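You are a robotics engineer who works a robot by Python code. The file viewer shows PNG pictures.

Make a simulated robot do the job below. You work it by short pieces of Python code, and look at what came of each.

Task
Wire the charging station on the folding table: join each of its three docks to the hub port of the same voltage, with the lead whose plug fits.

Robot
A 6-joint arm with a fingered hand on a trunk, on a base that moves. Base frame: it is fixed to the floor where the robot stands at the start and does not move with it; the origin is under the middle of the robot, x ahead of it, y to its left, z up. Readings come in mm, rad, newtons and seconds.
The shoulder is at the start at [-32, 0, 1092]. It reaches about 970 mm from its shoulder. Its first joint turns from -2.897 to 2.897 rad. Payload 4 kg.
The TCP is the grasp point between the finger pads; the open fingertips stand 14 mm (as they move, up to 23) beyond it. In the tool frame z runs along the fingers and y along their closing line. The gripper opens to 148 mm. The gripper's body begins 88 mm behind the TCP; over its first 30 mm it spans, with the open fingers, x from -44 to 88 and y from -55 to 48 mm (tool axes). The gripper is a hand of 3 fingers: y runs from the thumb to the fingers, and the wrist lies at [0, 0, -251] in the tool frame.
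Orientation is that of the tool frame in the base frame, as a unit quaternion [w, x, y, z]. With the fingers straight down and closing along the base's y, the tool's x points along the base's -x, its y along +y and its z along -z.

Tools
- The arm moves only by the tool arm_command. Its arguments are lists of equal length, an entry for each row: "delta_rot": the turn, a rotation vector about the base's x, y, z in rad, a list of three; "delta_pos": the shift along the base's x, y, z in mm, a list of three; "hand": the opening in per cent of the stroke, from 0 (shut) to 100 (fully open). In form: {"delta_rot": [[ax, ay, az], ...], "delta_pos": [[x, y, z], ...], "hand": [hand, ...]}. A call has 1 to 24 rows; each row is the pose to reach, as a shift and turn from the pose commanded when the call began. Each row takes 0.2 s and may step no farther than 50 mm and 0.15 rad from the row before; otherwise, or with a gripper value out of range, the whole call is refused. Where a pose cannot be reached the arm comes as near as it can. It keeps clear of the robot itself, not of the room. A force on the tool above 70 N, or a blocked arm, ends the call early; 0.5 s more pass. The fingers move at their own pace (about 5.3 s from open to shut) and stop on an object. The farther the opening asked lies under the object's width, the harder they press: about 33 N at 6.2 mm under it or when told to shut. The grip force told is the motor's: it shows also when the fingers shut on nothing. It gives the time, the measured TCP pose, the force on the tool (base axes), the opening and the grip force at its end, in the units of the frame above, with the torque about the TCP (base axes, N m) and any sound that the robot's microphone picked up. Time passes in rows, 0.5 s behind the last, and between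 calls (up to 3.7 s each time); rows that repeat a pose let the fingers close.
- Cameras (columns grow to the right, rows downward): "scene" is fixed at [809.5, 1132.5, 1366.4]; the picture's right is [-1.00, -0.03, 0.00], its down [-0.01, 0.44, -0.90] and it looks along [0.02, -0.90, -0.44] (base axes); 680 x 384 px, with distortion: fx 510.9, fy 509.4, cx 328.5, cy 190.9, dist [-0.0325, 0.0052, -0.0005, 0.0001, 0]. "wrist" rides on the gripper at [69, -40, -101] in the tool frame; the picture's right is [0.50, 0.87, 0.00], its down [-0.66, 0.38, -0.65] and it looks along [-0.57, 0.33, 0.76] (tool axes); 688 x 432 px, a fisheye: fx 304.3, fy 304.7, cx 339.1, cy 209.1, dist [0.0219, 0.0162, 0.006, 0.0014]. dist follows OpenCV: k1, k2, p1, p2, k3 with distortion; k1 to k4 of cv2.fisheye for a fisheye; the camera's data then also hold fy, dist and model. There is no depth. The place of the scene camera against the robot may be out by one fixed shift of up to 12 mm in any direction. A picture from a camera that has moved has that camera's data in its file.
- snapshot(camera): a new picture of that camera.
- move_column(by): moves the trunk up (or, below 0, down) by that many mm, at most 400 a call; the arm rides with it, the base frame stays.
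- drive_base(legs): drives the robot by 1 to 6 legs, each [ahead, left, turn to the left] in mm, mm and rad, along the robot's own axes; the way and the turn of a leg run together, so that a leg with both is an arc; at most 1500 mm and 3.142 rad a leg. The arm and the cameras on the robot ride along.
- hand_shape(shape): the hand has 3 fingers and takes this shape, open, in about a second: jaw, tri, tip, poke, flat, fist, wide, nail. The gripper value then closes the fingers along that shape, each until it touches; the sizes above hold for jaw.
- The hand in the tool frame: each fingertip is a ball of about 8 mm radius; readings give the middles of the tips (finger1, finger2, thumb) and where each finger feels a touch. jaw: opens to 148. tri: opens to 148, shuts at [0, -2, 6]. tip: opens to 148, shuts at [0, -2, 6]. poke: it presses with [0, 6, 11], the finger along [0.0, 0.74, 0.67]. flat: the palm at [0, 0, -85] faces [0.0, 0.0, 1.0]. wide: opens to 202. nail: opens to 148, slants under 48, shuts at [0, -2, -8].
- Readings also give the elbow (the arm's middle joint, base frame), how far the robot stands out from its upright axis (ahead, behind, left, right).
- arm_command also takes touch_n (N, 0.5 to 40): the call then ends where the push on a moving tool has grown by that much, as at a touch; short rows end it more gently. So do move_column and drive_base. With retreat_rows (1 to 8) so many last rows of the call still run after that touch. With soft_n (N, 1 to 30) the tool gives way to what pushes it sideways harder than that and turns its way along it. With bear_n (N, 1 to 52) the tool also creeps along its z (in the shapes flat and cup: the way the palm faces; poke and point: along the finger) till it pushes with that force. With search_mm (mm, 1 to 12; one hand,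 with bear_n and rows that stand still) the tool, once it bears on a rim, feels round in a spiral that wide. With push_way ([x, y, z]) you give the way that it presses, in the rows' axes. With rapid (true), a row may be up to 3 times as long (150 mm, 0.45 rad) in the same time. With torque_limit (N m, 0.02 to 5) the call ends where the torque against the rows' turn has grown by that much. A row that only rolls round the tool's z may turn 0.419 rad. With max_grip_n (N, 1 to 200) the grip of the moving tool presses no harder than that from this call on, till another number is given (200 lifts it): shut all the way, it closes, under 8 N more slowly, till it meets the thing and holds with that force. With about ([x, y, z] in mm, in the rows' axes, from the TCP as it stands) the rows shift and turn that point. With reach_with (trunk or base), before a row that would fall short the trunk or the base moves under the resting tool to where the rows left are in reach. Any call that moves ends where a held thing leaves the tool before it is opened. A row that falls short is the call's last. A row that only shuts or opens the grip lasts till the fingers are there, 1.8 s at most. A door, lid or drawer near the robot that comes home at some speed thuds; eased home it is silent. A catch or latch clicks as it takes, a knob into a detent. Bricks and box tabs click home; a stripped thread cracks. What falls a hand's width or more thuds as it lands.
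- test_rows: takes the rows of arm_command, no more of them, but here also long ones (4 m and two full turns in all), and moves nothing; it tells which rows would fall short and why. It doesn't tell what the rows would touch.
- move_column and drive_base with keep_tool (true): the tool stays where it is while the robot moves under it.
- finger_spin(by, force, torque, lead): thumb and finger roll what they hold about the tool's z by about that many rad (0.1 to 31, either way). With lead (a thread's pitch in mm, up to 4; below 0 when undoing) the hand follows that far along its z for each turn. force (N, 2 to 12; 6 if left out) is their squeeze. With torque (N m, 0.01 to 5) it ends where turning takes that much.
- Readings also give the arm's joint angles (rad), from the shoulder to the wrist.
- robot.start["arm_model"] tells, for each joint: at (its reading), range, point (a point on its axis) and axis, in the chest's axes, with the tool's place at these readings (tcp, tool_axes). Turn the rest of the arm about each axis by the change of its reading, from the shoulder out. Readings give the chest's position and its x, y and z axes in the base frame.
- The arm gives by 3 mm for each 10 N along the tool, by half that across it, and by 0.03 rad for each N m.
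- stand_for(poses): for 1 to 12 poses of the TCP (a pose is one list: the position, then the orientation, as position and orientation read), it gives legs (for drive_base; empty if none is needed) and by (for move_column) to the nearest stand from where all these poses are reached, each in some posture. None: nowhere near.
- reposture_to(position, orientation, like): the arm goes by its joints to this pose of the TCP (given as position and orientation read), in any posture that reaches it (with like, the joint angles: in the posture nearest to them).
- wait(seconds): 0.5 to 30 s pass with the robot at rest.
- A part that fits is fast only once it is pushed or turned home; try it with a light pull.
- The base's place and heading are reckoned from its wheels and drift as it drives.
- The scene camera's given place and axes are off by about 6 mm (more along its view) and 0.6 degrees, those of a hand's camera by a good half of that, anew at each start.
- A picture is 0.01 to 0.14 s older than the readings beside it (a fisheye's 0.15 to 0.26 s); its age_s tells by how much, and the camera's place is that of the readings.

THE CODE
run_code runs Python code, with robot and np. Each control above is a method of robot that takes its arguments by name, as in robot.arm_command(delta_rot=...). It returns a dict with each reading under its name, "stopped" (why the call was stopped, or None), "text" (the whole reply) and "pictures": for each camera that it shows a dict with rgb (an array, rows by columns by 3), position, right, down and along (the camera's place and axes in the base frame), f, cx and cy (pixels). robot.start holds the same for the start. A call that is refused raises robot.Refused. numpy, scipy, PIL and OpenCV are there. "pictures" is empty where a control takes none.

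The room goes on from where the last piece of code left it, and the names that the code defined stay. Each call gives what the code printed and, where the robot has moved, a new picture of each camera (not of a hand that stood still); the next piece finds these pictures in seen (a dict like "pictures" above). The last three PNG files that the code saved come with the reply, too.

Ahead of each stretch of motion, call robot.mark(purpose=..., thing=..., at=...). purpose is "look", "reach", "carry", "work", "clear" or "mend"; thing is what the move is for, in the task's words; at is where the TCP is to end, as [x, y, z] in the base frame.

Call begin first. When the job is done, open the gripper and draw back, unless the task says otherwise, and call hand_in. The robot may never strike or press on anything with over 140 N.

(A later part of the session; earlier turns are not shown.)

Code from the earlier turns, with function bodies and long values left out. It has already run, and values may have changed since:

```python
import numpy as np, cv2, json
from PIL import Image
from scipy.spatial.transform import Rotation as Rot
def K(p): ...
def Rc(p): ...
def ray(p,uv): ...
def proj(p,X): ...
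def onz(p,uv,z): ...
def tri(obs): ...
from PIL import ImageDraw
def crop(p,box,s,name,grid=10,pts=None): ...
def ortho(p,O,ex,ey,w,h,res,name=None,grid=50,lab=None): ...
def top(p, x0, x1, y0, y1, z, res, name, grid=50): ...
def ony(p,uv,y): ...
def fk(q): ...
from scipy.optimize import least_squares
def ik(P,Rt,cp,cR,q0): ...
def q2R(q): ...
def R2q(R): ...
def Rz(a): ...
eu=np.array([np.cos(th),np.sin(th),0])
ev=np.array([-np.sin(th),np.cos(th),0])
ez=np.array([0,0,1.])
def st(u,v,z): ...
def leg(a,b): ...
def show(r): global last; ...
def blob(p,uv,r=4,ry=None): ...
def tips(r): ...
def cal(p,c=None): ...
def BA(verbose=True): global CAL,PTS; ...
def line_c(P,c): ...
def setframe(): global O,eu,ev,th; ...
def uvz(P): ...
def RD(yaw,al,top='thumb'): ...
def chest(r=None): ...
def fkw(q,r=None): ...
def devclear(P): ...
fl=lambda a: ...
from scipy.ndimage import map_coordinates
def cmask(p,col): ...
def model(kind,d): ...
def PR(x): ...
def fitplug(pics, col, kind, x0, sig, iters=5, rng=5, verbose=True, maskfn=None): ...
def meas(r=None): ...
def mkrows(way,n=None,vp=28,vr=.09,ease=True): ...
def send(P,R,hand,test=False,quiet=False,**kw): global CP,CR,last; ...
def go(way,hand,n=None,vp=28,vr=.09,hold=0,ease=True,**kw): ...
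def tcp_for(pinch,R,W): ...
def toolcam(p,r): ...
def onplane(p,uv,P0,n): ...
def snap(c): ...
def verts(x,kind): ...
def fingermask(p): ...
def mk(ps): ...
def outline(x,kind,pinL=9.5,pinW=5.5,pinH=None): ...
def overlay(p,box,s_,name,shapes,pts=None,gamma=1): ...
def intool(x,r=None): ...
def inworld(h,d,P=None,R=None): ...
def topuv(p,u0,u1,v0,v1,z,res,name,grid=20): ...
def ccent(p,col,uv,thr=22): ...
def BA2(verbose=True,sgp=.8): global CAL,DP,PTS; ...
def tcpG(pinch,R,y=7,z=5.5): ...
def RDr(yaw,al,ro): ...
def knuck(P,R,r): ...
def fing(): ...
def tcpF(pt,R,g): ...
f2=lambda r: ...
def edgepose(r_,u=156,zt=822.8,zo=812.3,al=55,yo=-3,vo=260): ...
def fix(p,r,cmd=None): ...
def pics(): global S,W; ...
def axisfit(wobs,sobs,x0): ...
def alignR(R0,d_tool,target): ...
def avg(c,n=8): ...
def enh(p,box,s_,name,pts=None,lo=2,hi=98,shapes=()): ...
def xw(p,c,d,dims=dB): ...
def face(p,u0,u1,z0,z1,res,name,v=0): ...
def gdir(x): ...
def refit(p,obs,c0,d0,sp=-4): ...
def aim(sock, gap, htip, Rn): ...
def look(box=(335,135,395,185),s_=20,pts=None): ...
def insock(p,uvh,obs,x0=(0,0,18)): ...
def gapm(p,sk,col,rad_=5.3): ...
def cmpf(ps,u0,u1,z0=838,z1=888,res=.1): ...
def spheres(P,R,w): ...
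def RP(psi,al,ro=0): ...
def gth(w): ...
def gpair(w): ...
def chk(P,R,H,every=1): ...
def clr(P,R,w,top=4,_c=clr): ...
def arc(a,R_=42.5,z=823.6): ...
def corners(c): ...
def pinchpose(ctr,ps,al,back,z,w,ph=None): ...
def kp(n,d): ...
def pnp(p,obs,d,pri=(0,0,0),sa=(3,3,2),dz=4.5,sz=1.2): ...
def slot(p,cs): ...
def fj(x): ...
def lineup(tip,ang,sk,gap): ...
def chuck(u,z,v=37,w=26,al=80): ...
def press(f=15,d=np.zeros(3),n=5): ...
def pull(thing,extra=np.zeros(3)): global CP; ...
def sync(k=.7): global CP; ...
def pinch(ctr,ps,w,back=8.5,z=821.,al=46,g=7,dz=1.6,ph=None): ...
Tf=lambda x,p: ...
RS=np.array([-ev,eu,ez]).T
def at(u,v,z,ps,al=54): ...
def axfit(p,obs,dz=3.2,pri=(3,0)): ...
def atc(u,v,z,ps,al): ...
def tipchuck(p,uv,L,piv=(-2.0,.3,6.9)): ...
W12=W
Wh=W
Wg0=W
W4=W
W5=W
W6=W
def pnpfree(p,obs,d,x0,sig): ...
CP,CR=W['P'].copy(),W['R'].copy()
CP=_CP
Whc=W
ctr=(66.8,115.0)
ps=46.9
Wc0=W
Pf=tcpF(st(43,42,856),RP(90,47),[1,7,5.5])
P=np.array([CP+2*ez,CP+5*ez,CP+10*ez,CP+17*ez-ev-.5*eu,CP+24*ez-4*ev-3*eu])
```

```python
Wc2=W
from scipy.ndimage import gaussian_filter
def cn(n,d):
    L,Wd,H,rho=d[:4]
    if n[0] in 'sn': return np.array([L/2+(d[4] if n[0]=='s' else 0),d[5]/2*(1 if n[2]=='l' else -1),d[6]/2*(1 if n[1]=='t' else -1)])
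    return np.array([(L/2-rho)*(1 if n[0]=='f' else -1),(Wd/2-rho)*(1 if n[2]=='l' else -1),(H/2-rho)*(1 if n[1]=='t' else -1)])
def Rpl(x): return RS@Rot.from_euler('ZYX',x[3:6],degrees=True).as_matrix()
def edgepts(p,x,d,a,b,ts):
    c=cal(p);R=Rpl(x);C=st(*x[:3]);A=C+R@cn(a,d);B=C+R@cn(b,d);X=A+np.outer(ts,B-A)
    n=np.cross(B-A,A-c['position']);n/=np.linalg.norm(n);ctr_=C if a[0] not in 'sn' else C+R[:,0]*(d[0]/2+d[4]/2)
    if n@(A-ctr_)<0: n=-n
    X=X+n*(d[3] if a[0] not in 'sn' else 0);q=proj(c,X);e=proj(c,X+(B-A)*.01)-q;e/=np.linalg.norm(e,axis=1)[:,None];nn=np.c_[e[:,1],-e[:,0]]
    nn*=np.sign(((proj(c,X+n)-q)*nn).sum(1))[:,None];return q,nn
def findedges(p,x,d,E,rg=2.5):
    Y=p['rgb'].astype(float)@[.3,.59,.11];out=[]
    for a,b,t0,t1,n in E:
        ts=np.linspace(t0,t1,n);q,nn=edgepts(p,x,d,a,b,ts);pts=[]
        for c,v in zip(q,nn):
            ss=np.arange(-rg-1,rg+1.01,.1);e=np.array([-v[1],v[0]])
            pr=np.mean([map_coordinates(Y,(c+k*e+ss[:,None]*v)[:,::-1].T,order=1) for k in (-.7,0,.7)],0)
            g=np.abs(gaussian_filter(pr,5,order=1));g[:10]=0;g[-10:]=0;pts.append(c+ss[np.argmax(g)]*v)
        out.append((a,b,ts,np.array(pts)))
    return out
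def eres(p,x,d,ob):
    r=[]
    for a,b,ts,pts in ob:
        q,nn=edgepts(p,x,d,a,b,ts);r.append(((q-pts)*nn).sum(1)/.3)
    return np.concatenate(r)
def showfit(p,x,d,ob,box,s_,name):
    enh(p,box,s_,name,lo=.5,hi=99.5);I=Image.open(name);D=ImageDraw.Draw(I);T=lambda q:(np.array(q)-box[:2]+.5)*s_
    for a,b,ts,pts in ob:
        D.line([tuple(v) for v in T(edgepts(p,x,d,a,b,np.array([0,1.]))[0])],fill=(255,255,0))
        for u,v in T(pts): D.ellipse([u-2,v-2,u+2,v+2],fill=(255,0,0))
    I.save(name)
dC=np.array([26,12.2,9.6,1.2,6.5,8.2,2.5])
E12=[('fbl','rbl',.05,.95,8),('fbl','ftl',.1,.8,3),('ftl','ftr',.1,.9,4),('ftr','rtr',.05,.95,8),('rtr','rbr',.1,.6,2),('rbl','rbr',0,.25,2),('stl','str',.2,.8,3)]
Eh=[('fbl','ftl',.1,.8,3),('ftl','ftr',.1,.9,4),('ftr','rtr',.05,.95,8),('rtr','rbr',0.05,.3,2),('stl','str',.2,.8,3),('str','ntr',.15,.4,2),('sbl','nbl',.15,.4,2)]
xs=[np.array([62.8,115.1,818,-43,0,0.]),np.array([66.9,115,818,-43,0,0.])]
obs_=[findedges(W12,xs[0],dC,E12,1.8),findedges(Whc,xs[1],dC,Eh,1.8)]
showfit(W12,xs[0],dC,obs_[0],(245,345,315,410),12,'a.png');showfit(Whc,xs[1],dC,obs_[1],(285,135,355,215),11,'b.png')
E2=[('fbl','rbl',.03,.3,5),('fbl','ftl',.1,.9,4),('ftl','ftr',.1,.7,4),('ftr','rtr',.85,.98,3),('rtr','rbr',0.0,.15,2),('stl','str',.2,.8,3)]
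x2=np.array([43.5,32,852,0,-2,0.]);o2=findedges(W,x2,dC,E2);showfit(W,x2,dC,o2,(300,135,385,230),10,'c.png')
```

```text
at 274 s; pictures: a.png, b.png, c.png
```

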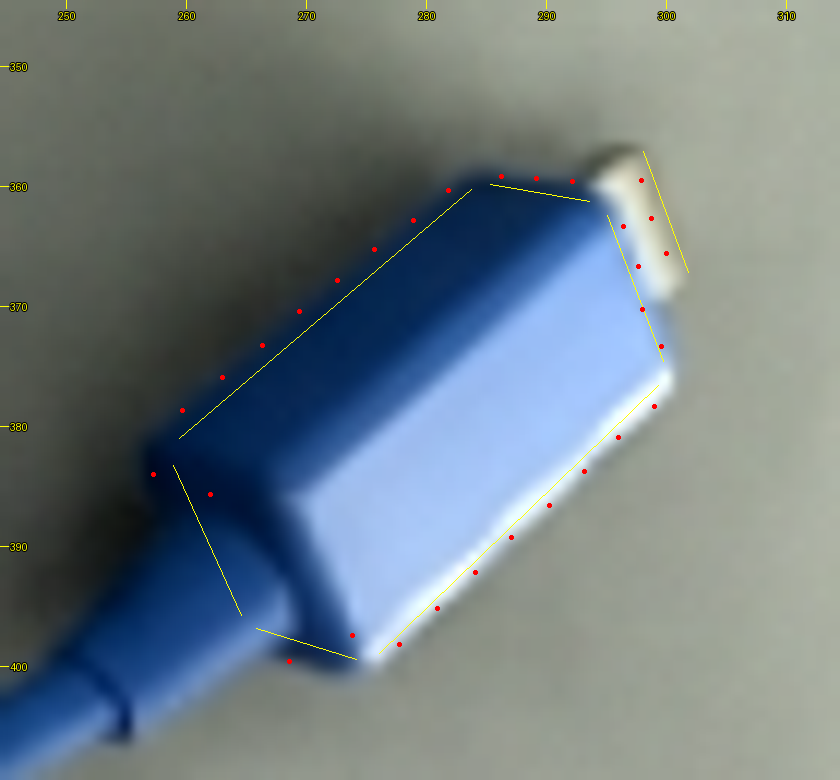

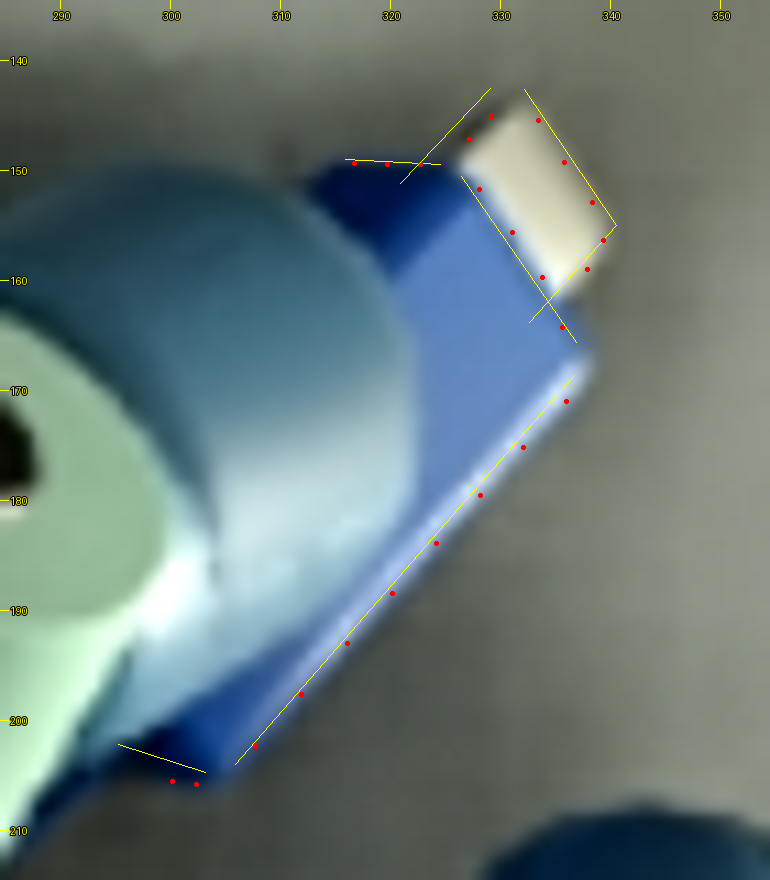

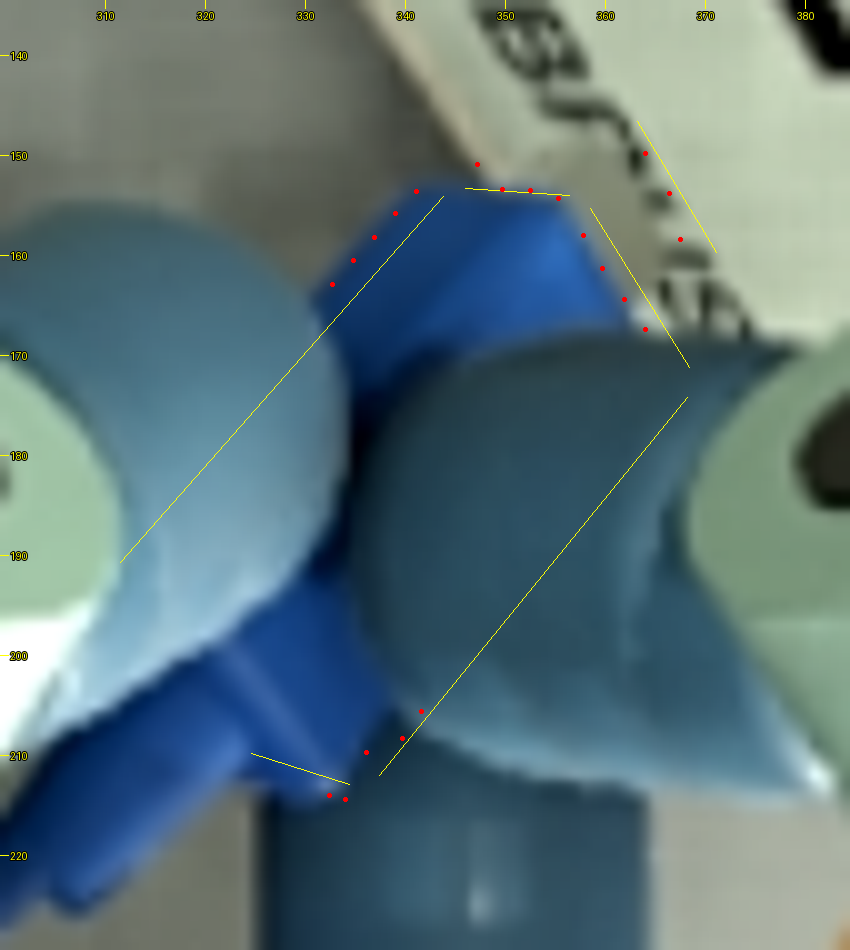

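```python
E12=[('fbl','rbl',.05,.95,8),('fbl','ftl',.1,.8,3),('ftl','ftr',.05,.4,3),('ftr','rtr',.05,.95,8),('rtr','rbr',.25,.6,2),('rbl','rbr',0,.08,1),('stl','str',.2,.8,3)]
Eh=[('fbl','ftl',.1,.8,3),('ftl','ftr',.1,.9,4),('ftr','rtr',.05,.95,8),('rtr','rbr',0.05,.3,2),('stl','str',.2,.8,3),('str','ntr',.15,.4,2),('fbl','rbl',0,.04,1)]
y=np.r_[63,115,-43,66.9,115,-43,26.5,12,10.5,6.3];ps_=[W12,Whc]
def unp(y):
    d=np.array([y[6],y[7],y[8],1.2,y[9],8.2,2.5]);z=813.1+y[8]/2
    return [np.array([y[0],y[1],z,y[2],0,0]),np.array([y[3],y[4],z,y[5],0,0])],d
for it in range(4):
    xs,d=unp(y);obs_=[findedges(p,x,d,E,1.5) for p,x,E in zip(ps_,xs,(E12,Eh))]
    r_=least_squares(lambda y:np.concatenate([eres(p,x,unp(y)[1],o) for p,x,o in zip(ps_,unp(y)[0],obs_)]),y,loss='soft_l1');y=r_.x
print(y,np.sqrt(np.diag(np.linalg.inv(r_.jac.T@r_.jac))),r_.fun.round(1));xs,dC=unp(y)
def fitheld(p,x,E,pri=(0,-2,0),sa=(6,6,8),dz=2.7,rg=2.5,man=()):
    T=p['P']+np.array(p['r']['fingertips'])@p['R'].T;m=(T[1]+T[2])/2
    for it in range(4):
        ob=findedges(p,x,dC,E,rg if it<1 else 1.3)+list(man)
        def f(x):
            l=Rpl(x).T@(m-st(*x[:3]));return np.r_[eres(p,x,dC,ob),(x[3:]-pri)/sa,l[1]/.7,(l[2]-dz)/1.]
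        r=least_squares(f,x,loss='soft_l1');x=r.x
    R=Rpl(x);tip=st(*x[:3])+R[:,0]*(dC[0]/2+dC[4])
    print('x',x,'sd',np.sqrt(np.diag(np.linalg.inv(r.jac.T@r.jac))),'tip',uvz(tip),'pinch',R.T@(m-st(*x[:3])),'\nres',r.fun.round(1));return x,tip,ob
E2=[('fbl','rbl',.03,.25,5),('fbl','ftl',.1,.9,5),('ftl','ftr',.1,.65,4),('ftr','rtr',.88,.98,3),('rtr','rbr',0.0,.15,2)]
x2,tip,o2=fitheld(W,np.array([44.3,32.7,852,0,-2,0.]),E2,rg=1.8);showfit(W,x2,dC,o2+[(a,b,[],np.zeros((0,2))) for a,b in [('stl','str'),('stl','sbl'),('str','ntr'),('rtl','rtr')]],(300,135,385,230),10,'c.png')
E0=[('fbl','rbl',.03,.25,5),('fbl','ftl',.1,.8,4),('ftl','ftr',.05,.2,2),('ftr','rtr',.65,.95,5),('rtr','rbr',0.05,.4,2),('stl','str',.2,.8,3)]
x0_,tip0,o0=fitheld(Wc0,np.array([67.5,114.5,818.3,-43,0,0.]),E0,pri=(-43,0,0),rg=1.8);showfit(Wc0,x0_,dC,o0,(300,135,385,230),10,'b.png')
```

```text
[ 64.39 115.42 -43.2   68.03 115.23 -44.72  26.87  12.37  11.38   6.1 ] [0.19 0.11 0.52 0.15 0.07 0.38 0.17 0.19 0.26 0.15] [ 0.7  0.3 -1.   0.  -1.   0.  -0.3  0.  -2.1 -2.4 -3.7 -0.6 -1.3 -0.3 -0.9 -0.5 -0.6 -0.6  0.1 -0.2  0.1  0.1 -2.  -3.   0.4  1.   2.   1.7  1.3  1.   0.3
  0.7 -0.  -0.3  3.3  1.1  1.1  0.7  0.4  0.4  0.  -0.3 -0.7  1.7  0.1 -1.  -0.7 -0.4  0.4 -0.3  3. ]
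x [ 44.7   33.68 851.24  -0.91  -4.16  -4.73] sd [0.39 0.34 0.56 1.05 1.22 1.59] tip [ 44.39  14.2  852.66] pinch [-7.72 -0.88  2.92] 
res [-0.4  0.3 -0.   0.3  0.6 -0.3  1.9 -4.2 -0.4 -0.2 -1.2  0.1  0.3  1.2  2.3  0.3 -2.4  0.2 -0.7 -0.2 -0.4 -0.6 -1.3  0.2]
x [ 68.43 114.79 818.4  -45.45   0.43  -1.08] sd [0.51 0.08 0.59 0.79 0.76 1.84] tip [ 54.51 101.09 818.25] pinch [-8.92 -0.85  3.11] 
res [ 0.7  0.7  1.7  1.1 -0.6 -3.  -2.8 -0.7 -0.5 -0.1  0.3  0.4  0.4  0.3  0.  -0.7 -0.2 -0.7  0.3  0.   4.4 -0.4  0.1 -0.1 -1.2  0.4]
at 274 s; pictures: c.png, b.png
```

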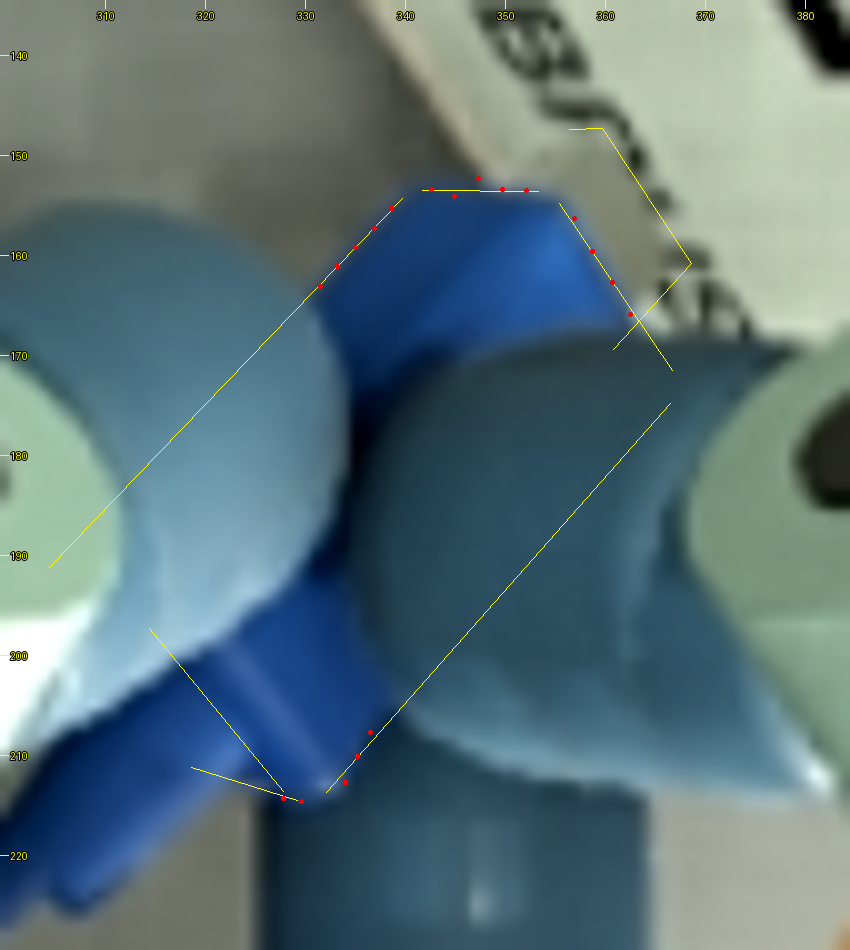

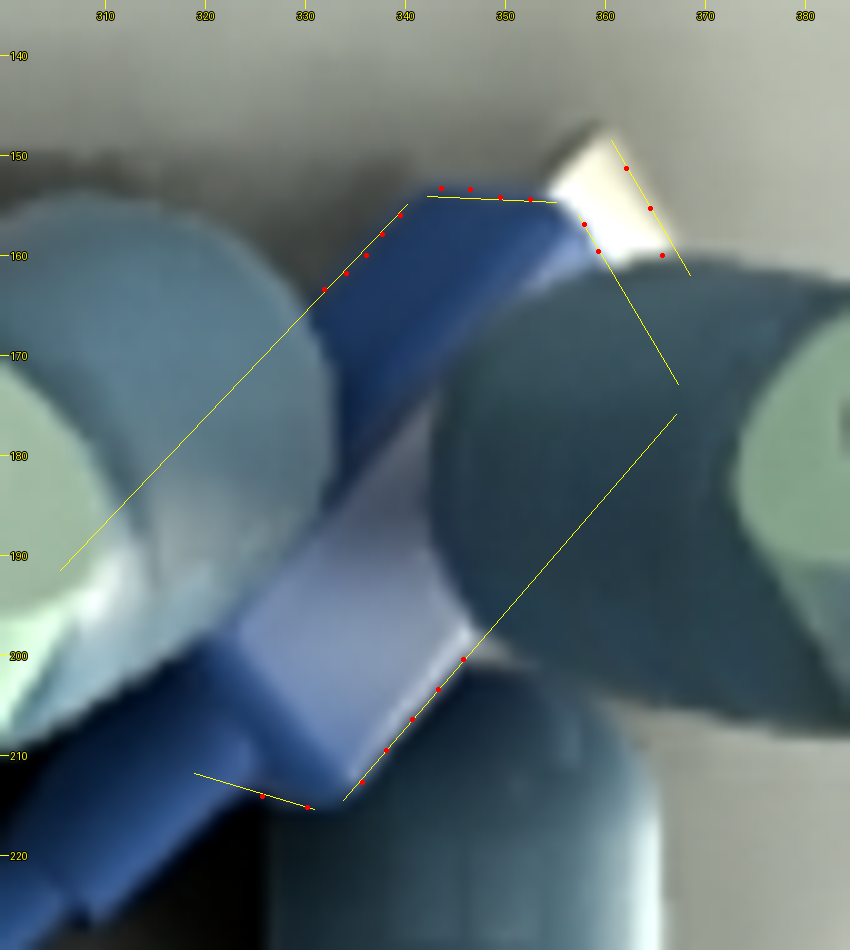

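```python
sk=slot(W,[(372.2,126.6),(379.4,127.0),(388.3,142.6),(381.4,142.4)]);print(uvz(cal(W)['position']),uvz(W['P']),uvz(CP))
ims=[]
for p in (W,W12,Wh,Wg0):
    face(p,13,73,835,890,.125,'a.png');ims.append(np.array(Image.open('a.png')));print(uvz(cal(p)['position']))
Image.fromarray(np.vstack([np.hstack(ims[:2]),np.hstack(ims[2:])])).save('a.png')
```

```text
slot [[49.7, 851.8], [49.3, 856.3], [39.6, 856.5], [39.7, 852.0]] [ 44.58   0.   854.14]
[113.17  87.73 954.69] [ 44.64  41.54 863.56] [ 44.    41.25 864.87]
[113.17  87.73 954.69]
[208.4  119.15 955.29]
[-44.27 233.1  937.9 ]
[-46.47 231.76 923.92]
at 274 s; pictures: a.png
```

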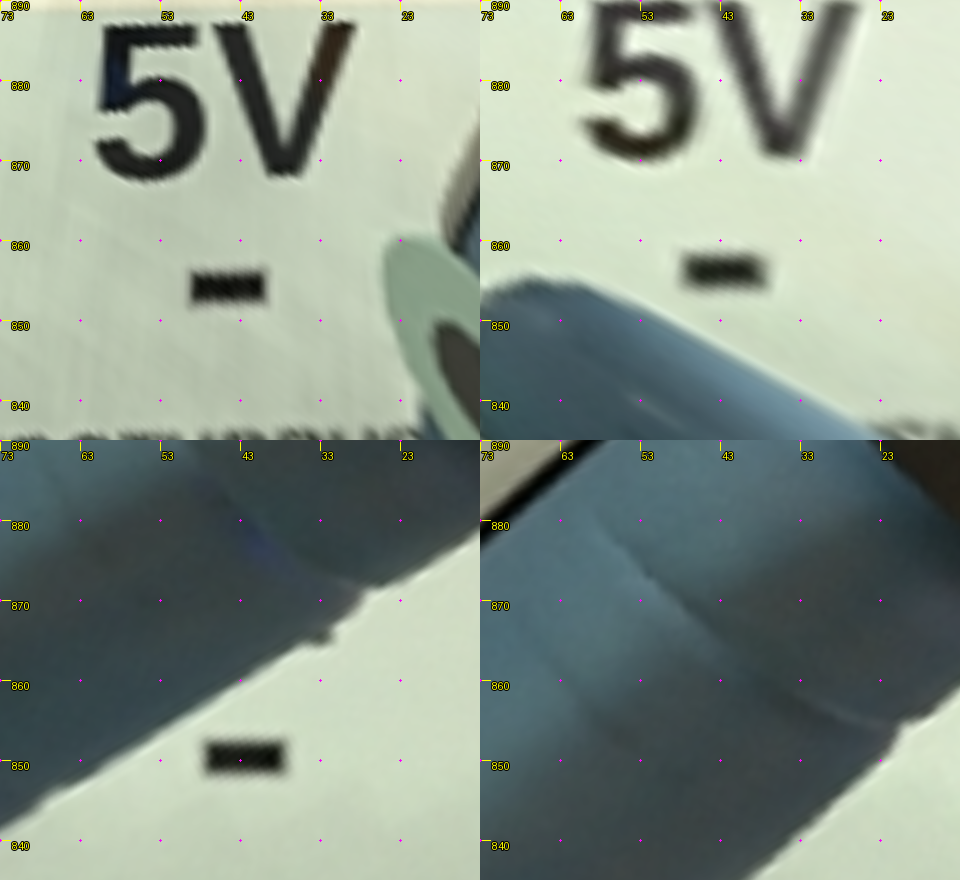

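```python
x2,tip,o2=fitheld(W,x2,E2,pri=(-2,-2,-1),sa=(1.2,1.2,1.5),dz=3.3,rg=1.3)
tipT=W['R'].T@(tip-W['P']);ctrT=W['R'].T@(st(*x2[:3])-W['P']);RplT=W['R'].T@Rpl(x2)
Pn,Rn=lineup(tip,[-1.2,-2.8,-1.8],sk,3.3);print(uvz(Pn));chk([Pn],[Rn],5)
r=go([(Pn,Rn)],0,n=5,hold=1);fing();pics();W['rgb']=avg('wrist',6)['rgb'];face(W,28,58,838,863,.04,'a.png');print(uvz(W['P']+W['R']@tipT));enh(W,(325,115,395,175),14,'b.png',lo=0.5,hi=99.5)
```

```text
x [ 44.62  33.63 851.21  -1.59  -3.04  -2.46] sd [0.37 0.32 0.52 0.74 0.92 1.57] tip [ 44.08  14.13 852.25] pinch [-7.82 -0.77  2.83] 
res [-0.1  0.3  0.3  0.6  0.6 -0.4  2.  -3.7 -1.4 -1.1 -0.3  0.4  0.   0.7  2.8  0.2 -1.1 -0.6 -0.3  0.3 -0.9 -1.  -1.1 -0.5]
[ 43.53  29.84 868.08]
0 [ 44.  30. 868.] [ 0.31  0.56 -0.    2.05 -0.68 -0.48  1.49] 0.0 [(10.2, 'f1_0', 'station'), (16.2, 'f1_1', 'station')]
time: 274.9
position: [835.3, 359.6, 868.6]
wrist_force: [0.1, 0.1, -0.5]
torque: [-0.03, -0.02, -0.02]
grip_width: 9.8
gripper_force: 3.3
fingertips: [[3.2, 1.8, 3.7], [-12.5, 7.2, 7.4], [-0.7, -13.9, 5.8]]
touch: [-, [-8.8, 1.3, 6.4], [-2.8, -8.9, 5.7]]
joint angles: [0.311, 0.559, 0.0, 2.056, -0.648, -0.475, 1.461]
joints allow a turn about the tool's z of: [1.571, -4.363]
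robot x, y, heading: [896.8, 924.3, -1.46]
err [0.58 0.88 0.52] [ 0.01  0.42 -0.24] F(uvz) [ 0.11  0.09 -0.5 ]
tips uvz [[44.3, 25.4, 868.6], [32.0, 30.3, 857.9], [56.1, 32.1, 859.4]] pair 24.2 G [[-0.0, -3.7, 3.7], [12.5, 7.2, 7.4], [-11.7, 7.6, 5.8]]
touch [None, [38.9, 30.9, 859.0], [50.7, 31.6, 859.9]]
[ 44.55   3.9  855.48]
at 275 s; pictures: scene, wrist, a.png, b.png
```

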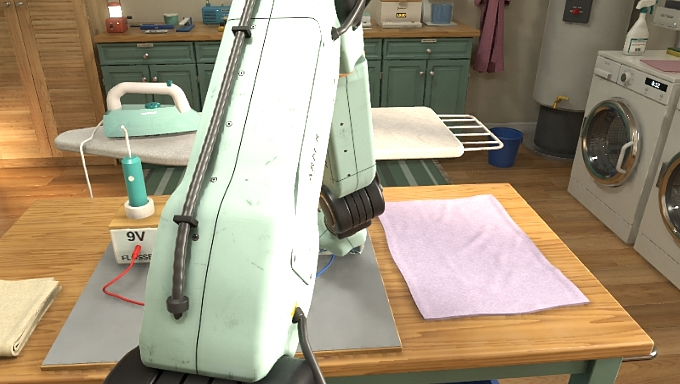

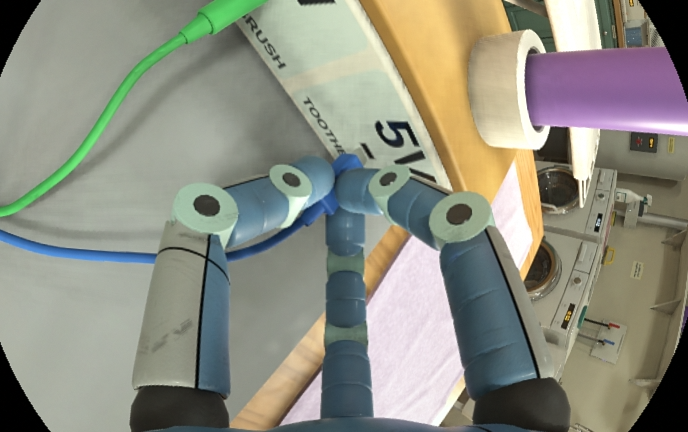

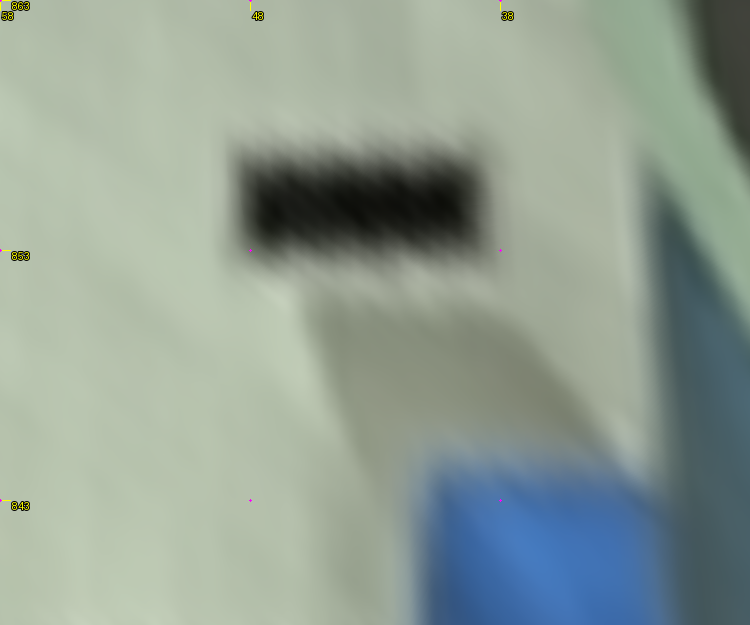

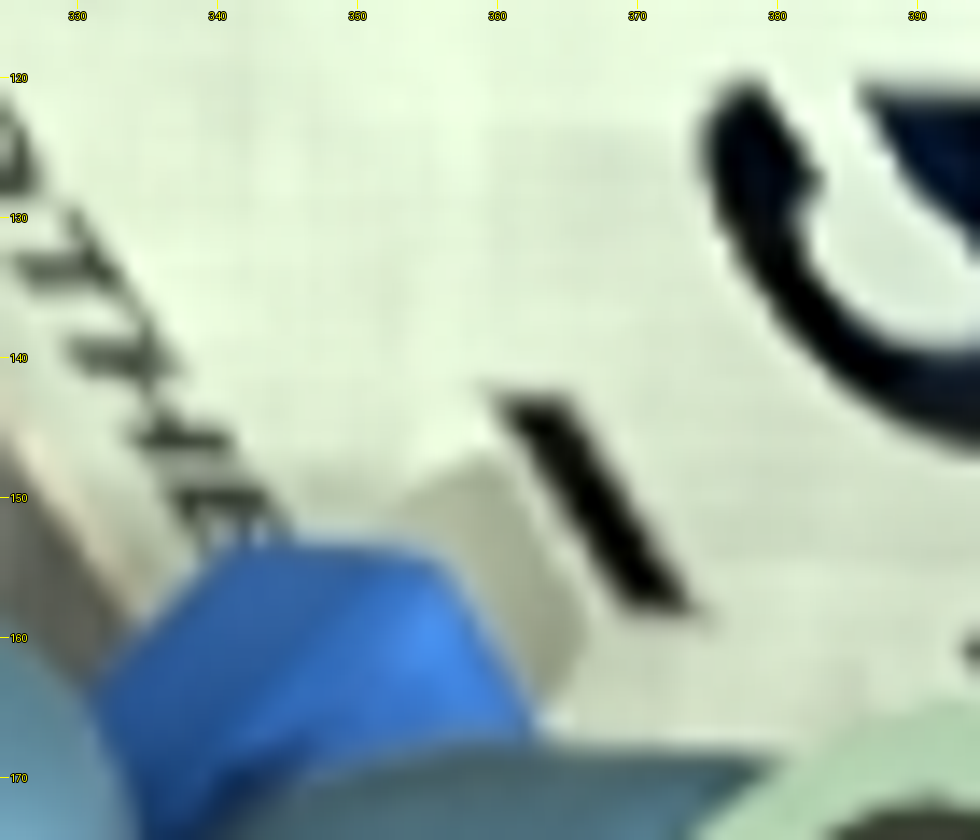

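```python
Wc3=W
C_=W['P']+W['R']@ctrT;x3=np.r_[uvz(C_),0,0,0]
E3=[('fbl','rbl',.03,.25,6),('fbl','ftl',.05,.95,7),('ftl','ftr',.08,.65,6),('ftr','rtr',.86,.98,4),('rtr','rbr',0.0,.15,2)]
x3,tip,o3=fitheld(W,x3,E3,pri=(0,0,0),sa=(5,5,8),dz=3.2,rg=1.5)
showfit(W,x3,dC,o3+[(a,b,[],np.zeros((0,2))) for a,b in [('stl','str'),('stl','sbl'),('str','ntr'),('sbl','nbl')]],(300,135,385,230),10,'c.png')
def blue(p): 
    q=dict(p);im=p['rgb'].astype(float);q['rgb']=np.repeat((im[...,2]-im[...,0])[...,None],3,2)+60;return q
face(W,20,55,828,860,.04,'a.png',v=uvz(C_)[1]-13.4) if False else face(W,30,60,842,868,.035,'a.png',v=uvz(C_)[1]-13.4)
topuv(W,28,62,-2,50,x3[2]+5.7,.06,'b.png',10)
```

```text
x [ 44.67  23.25 855.09   0.42  -3.01  -2.04] sd [0.33 0.28 0.5  0.99 1.29 1.57] tip [ 44.81   3.75 856.11] pinch [-7.86 -0.53  3.49] 
res [-0.6 -0.3 -0.3  0.7  2.   1.4  1.3 -1.4 -0.4 -0.3 -0.7 -0.7  0.3 -1.  -0.7  0.6 -0.   1.   1.6  2.3  1.6 -0.7 -1.7 -0.4 -0.   0.1 -0.6 -0.3 -0.8  0.3]
at 275 s; pictures: c.png, a.png, b.png
```

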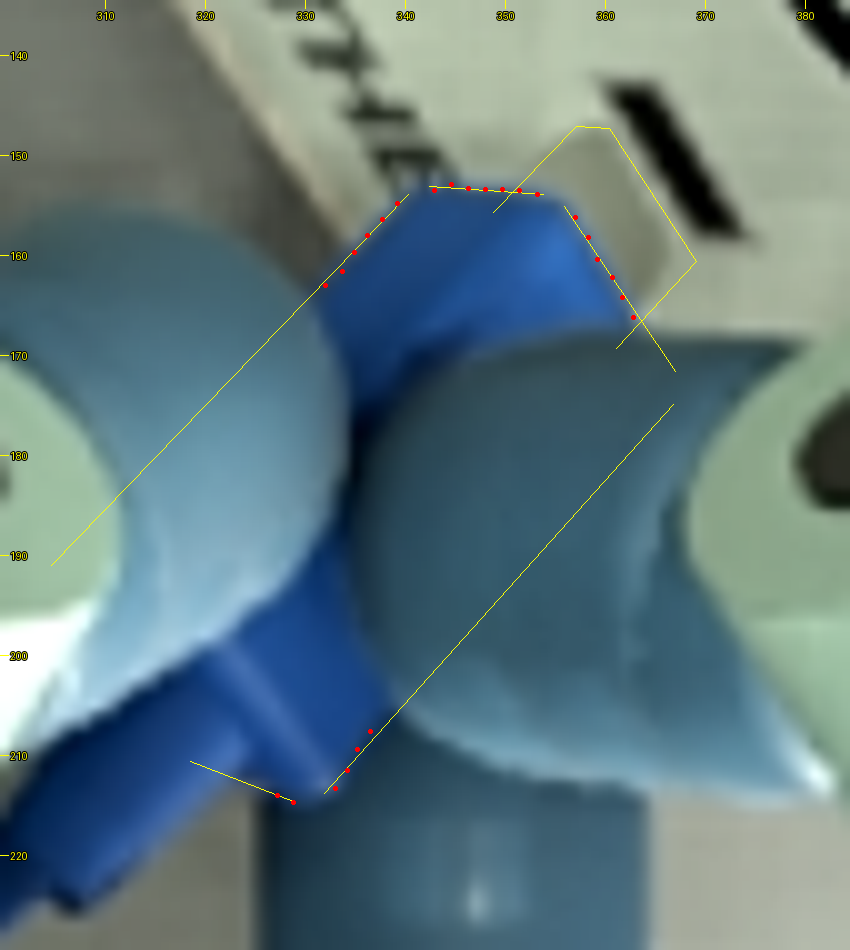

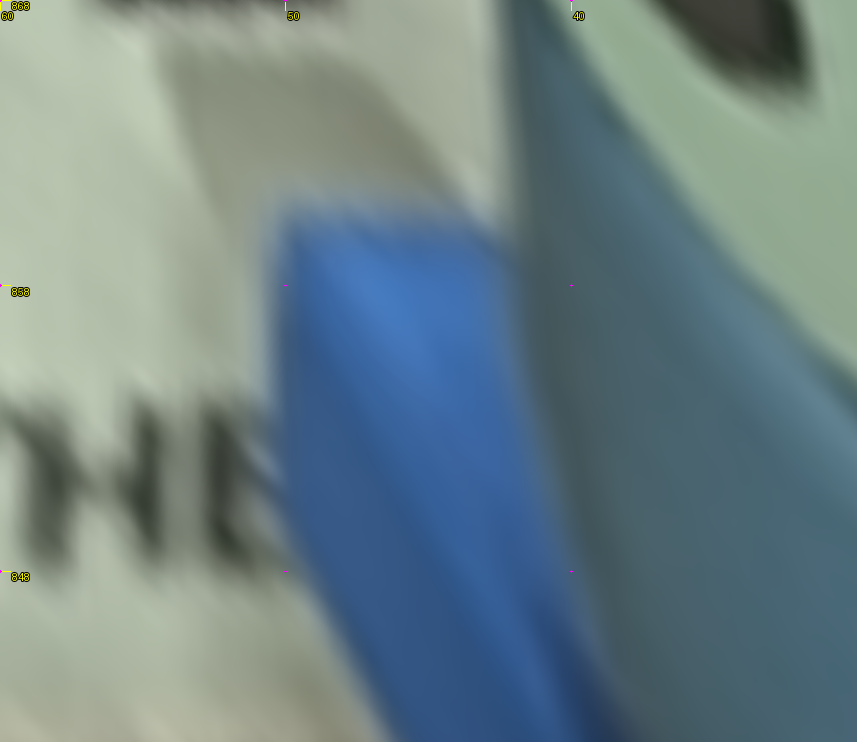

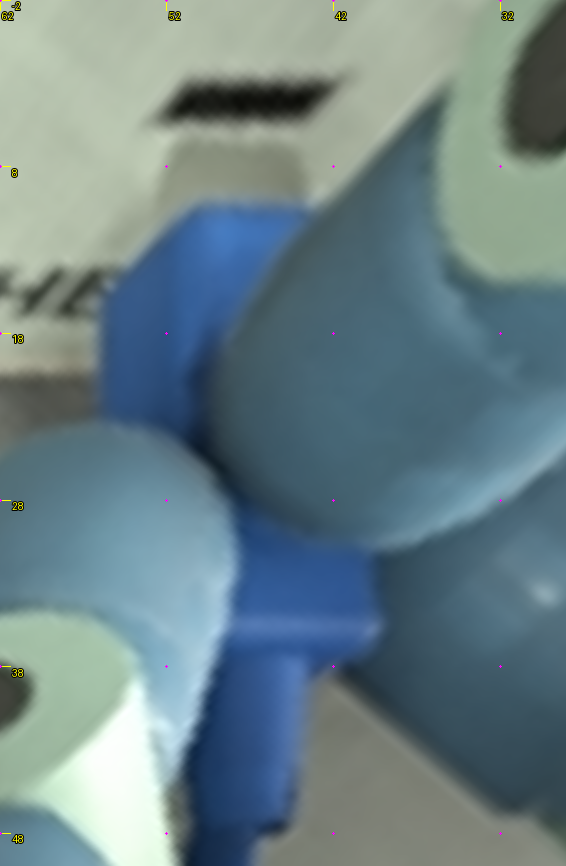

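```python
robot.mark(purpose='work',thing='push the blue USB-C plug into the 5V toothbrush dock',at=fl(CP-9.5*ev))
d=-1.1*eu+.1*ez;Pl=CP+d
P=np.array([CP+.6*d-.7*ev]+[CP+d-k*ev for k in (1.5,2.2,2.8,3.3,3.8,4.3,4.8,4.8)]);r=send(P,np.array([CR]*len(P)),0,touch_n=1.3);fing()
pics();W['rgb']=avg('wrist',6)['rgb'];face(W,28,58,838,863,.04,'a.png');print(uvz(W['P']),uvz(Wc3['P']));enh(W,(325,115,395,175),14,'b.png',lo=0.5,hi=99.5)
```

```text
time: 276.9
position: [834.2, 355.1, 868.1]
wrist_force: [1.3, 0.8, -0.2]
torque: [0.02, -0.05, -0.03]
grip_width: 9.9
gripper_force: 2.8
fingertips: [[3.2, 1.8, 3.7], [-12.5, 6.3, 7.3], [-0.7, -13.9, 5.8]]
touch: [-, [-9.0, 1.9, 7.2], [-2.9, -8.8, 6.0]]
joint angles: [0.311, 0.564, 0.0, 2.042, -0.658, -0.469, 1.471]
joints allow a turn about the tool's z of: [1.396, -4.363]
robot x, y, heading: [896.8, 924.3, -1.46]
stopped in row 8: the force on the tool changed by as much as was asked; the commanded pose now lies on the row's line, as far along as the tool got
err [ 0.03  1.28 -0.08] [ 0.01  0.42 -0.24] F(uvz) [ 1.38  0.65 -0.2 ]
tips uvz [[42.7, 21.1, 868.1], [31.2, 26.3, 857.2], [54.5, 27.7, 858.9]] pair 23.4 G [[-0.0, -3.7, 3.7], [11.7, 7.7, 7.3], [-11.7, 7.6, 5.8]]
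touch [None, [36.7, 25.9, 858.0], [49.0, 27.0, 859.1]]
[ 42.58  26.6  867.56] [ 44.35  30.76 868.08]
at 277 s; pictures: scene, wrist, a.png, b.png
```

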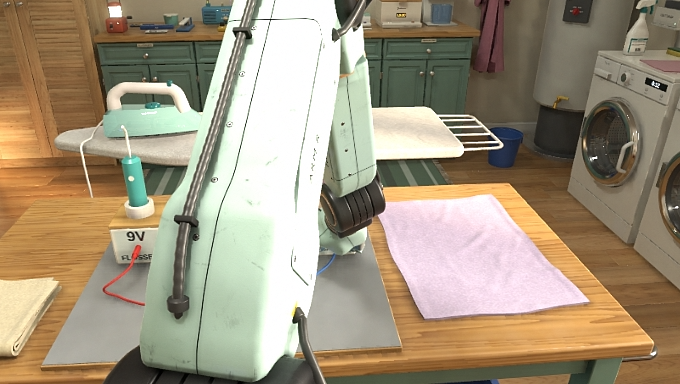

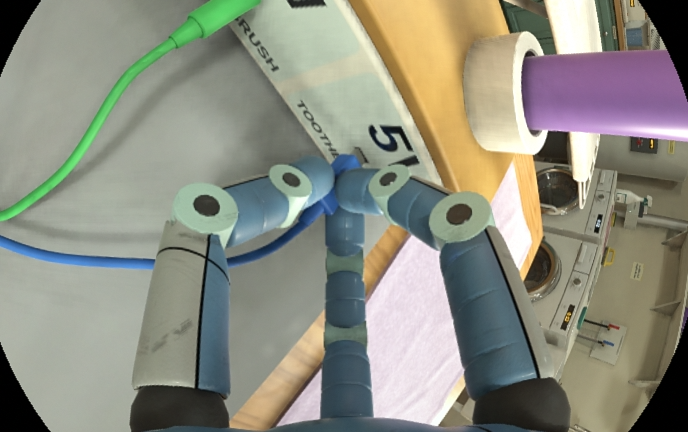

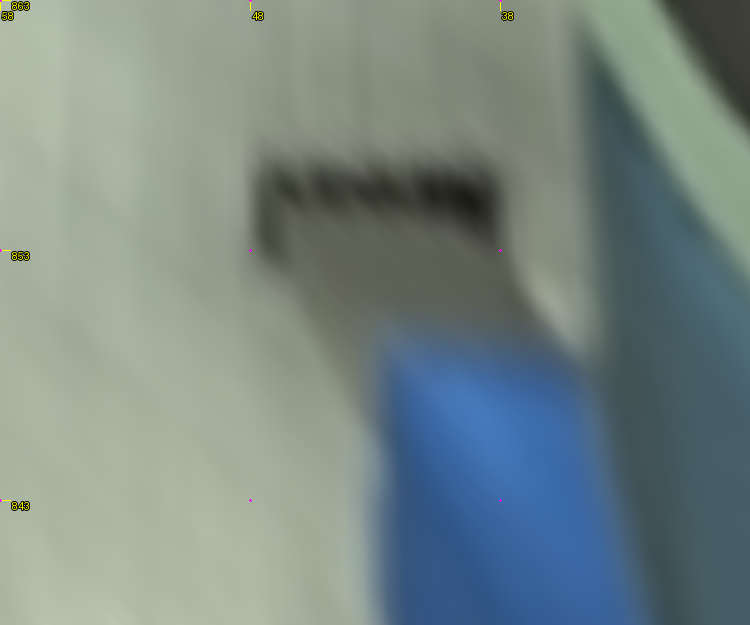

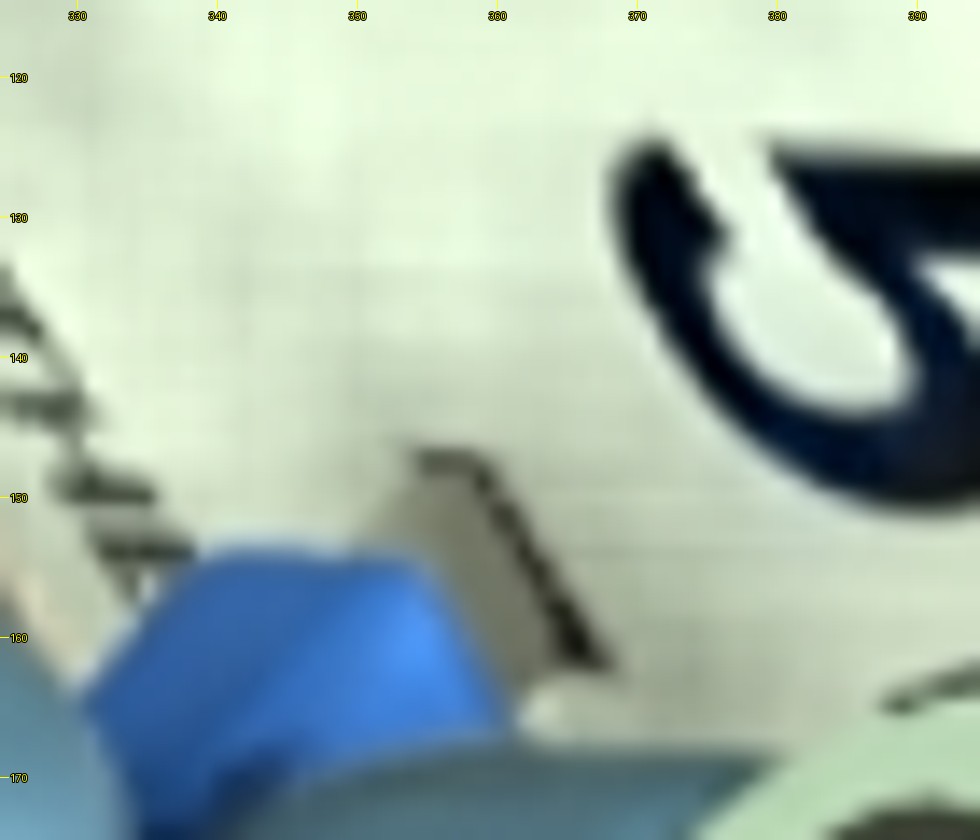

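```python
Wc4=W;CP=W['P'].copy();CR=W['R'].copy()
d=.5*ez+.1*eu
P=np.array([CP+.7*d-.3*ev]+[CP+d-k*ev for k in (.8,1.3,1.8,1.8,1.8)]);r=send(P,np.array([CR]*len(P)),0);fing()
pics();W['rgb']=avg('wrist',6)['rgb'];cmpf((Wc4,W),31,55,838,863,.05);print(uvz(W['P']),uvz(Wc4['P']));enh(W,(325,115,395,175),14,'b.png',lo=0.5,hi=99.5)
```

```text
time: 278.5
position: [835.0, 355.0, 868.4]
wrist_force: [0.1, 2.1, 0.1]
mean force: [0.08, 1.64, -0.03]
torque: [0.0, -0.02, 0.01]
grip_width: 10.2
gripper_force: 3.2
fingertips: [[3.2, 1.8, 3.7], [-12.5, 7.3, 5.9], [0.0, -14.2, 5.0]]
touch: [-, [-9.2, 2.7, 6.3], [-2.8, -8.8, 5.0]]
joint angles: [0.311, 0.562, 0.0, 2.039, -0.663, -0.464, 1.478]
joints allow a turn about the tool's z of: [1.396, -4.538]
robot x, y, heading: [896.8, 924.3, -1.46]
err [0.56 1.38 0.34] [ 0.01 -0.1   0.01] F(uvz) [0.34 2.08 0.1 ]
tips uvz [[43.5, 20.9, 868.4], [31.1, 26.8, 858.8], [55.9, 27.8, 860.2]] pair 24.9 G [[-0.0, -3.7, 3.7], [12.6, 7.2, 5.9], [-12.3, 7.1, 5.0]]
touch [None, [36.7, 26.2, 859.1], [49.8, 27.5, 860.2]]
[ 43.41  26.5  868.36] [ 42.58  26.6  867.56]
at 279 s; pictures: scene, wrist, a.png, b.png
```

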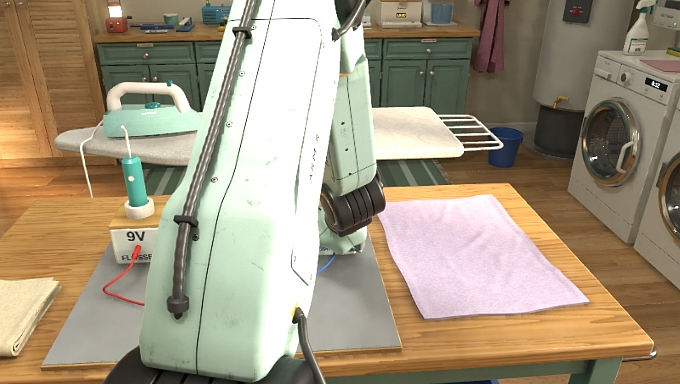

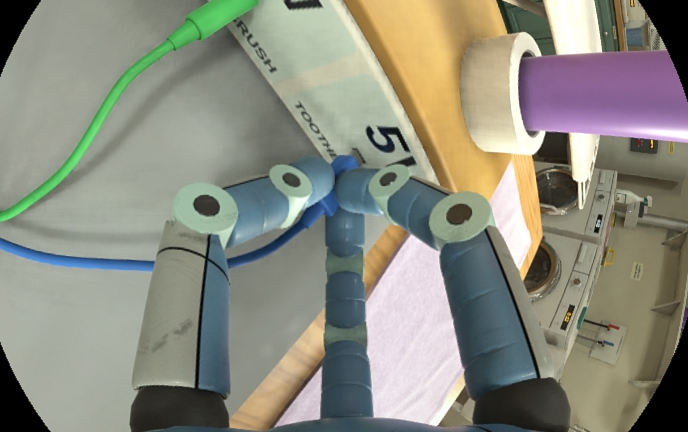

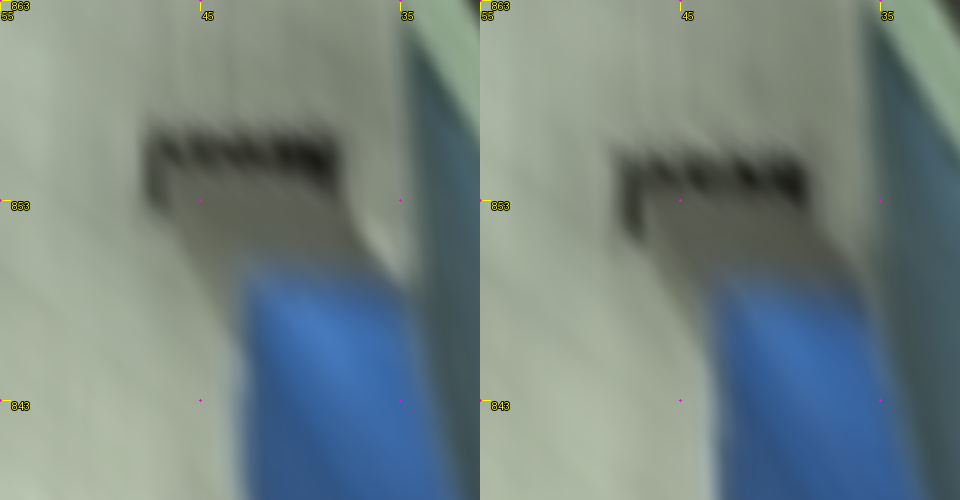

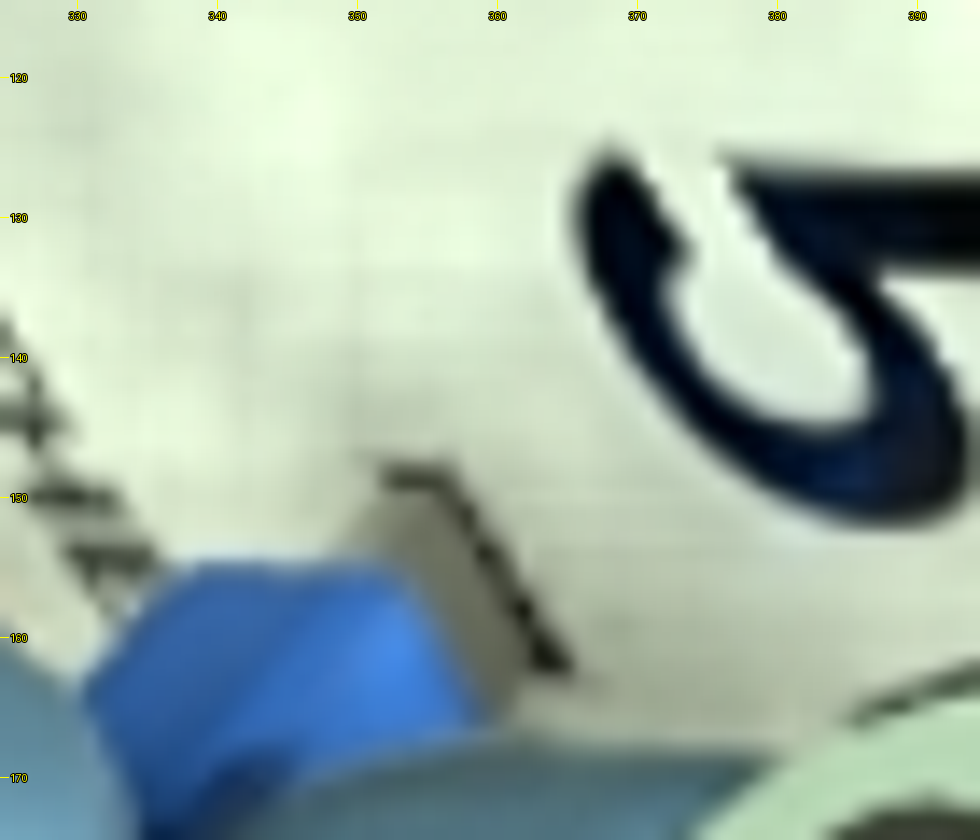

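```python
def prof(p,u0,u1,z0,z1,res=.1):
    im=ortho(cal(p),st(u1,0,z1),-eu,-ez,u1-u0,z1-z0,res).astype(float)@[.3,.59,.11];return im
def width(pr,res=.1,blk=12):
    i=np.argmin(gaussian_filter(pr,2));a=pr[max(0,i-32):max(1,i-22)].mean();b=pr[i+20:i+28].mean()
    seg=pr[i-22:i+20];base=np.where(np.arange(len(seg))<22,a,b)
    return round(((base-seg).sum()*res)/((a+b)/2-blk),2),round(i*res,1),round(a),round(pr[i]),round(b)
for nm,p,uc,zc,hw in (('C4',Wc4,42.9,854.4,3),('C5',W,43.3,853.2,3),('A4',W4,331,851.2,4),('A5',W5,331,851.7,4),('A6',W6,331.7,851.8,4)):
    out=[width(prof(p,uc+k-.7,uc+k+.7,zc-3,zc+7).mean(1)) for k in (hw,hw/2,0,-hw/2,-hw)]
    print(nm,'top',out)
    print('   left',width(prof(p,uc+hw-2,uc+hw+7,zc-1,zc).mean(0)))
im=prof(Wc3,33,54,848,862);print((im[:,90:120].mean(1)[::5]).round(),(im[68:78].mean(0)[::5]).round())
```

```text
C4 top [(np.float64(1.03), np.float64(6.1), 142, 66, 99), (np.float64(1.04), np.float64(6.0), 140, 60, 96), (np.float64(1.16), np.float64(6.1), 136, 52, 95), (np.float64(1.26), np.float64(6.2), 135, 54, 94), (np.float64(1.64), np.float64(6.3), 130, 35, 93)]
   left (np.float64(0.57), np.float64(5.7), 153, 74, 92)
C5 top [(np.float64(1.13), np.float64(6.0), 144, 63, 93), (np.float64(1.15), np.float64(6.1), 143, 60, 90), (np.float64(1.12), np.float64(6.2), 135, 58, 89), (np.float64(1.35), np.float64(6.1), 137, 46, 87), (np.float64(1.41), np.float64(6.2), 130, 43, 83)]
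   left (np.float64(0.78), np.float64(6.0), 148, 59, 87)
A4 top [(np.float64(0.47), np.float64(5.1), 113, 78, 88), (np.float64(0.65), np.float64(4.7), 108, 70, 90), (np.float64(0.73), np.float64(5.0), 105, 69, 88), (np.float64(0.74), np.float64(4.9), 107, 62, 82), (np.float64(0.83), np.float64(5.1), 107, 63, 79)]
   left (np.float64(0.67), np.float64(4.5), 137, 72, 88)
A5 top [(np.float64(0.48), np.float64(4.9), 114, 77, 92), (np.float64(0.38), np.float64(4.5), 106, 81, 92), (np.float64(0.55), np.float64(4.8), 103, 73, 90), (np.float64(0.77), np.float64(4.7), 104, 62, 84), (np.float64(0.79), np.float64(4.8), 104, 63, 79)]
   left (np.float64(0.85), np.float64(4.9), 129, 77, 93)
A6 top [(np.float64(0.61), np.float64(5.2), 111, 73, 87), (np.float64(0.63), np.float64(4.9), 101, 68, 86), (np.float64(0.59), np.float64(4.9), 99, 70, 82), (np.float64(0.78), np.float64(5.0), 99, 58, 77), (np.float64(0.73), np.float64(5.0), 101, 63, 73)]
   left (np.float64(0.95), np.float64(4.5), 122, 56, 88)
[172. 172. 172. 172. 173. 174. 176. 177. 175. 163. 137.  95.  55.  28.  17.  19.  30.  57.  95. 130. 156. 163. 155. 144. 139. 139. 141. 143.] [191. 191. 190. 190. 189. 189. 189. 190. 190. 186. 169. 123.  68.  31.  21.  27.  27.  26.  24.  20.  16.  17.  19.  18.  17.  20.  19.  16.  20.  43.  78.
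 120. 153. 167. 171. 174. 175. 175. 175. 175. 175. 178.]
at 279 s; pictures: none, as the robot has not moved
```

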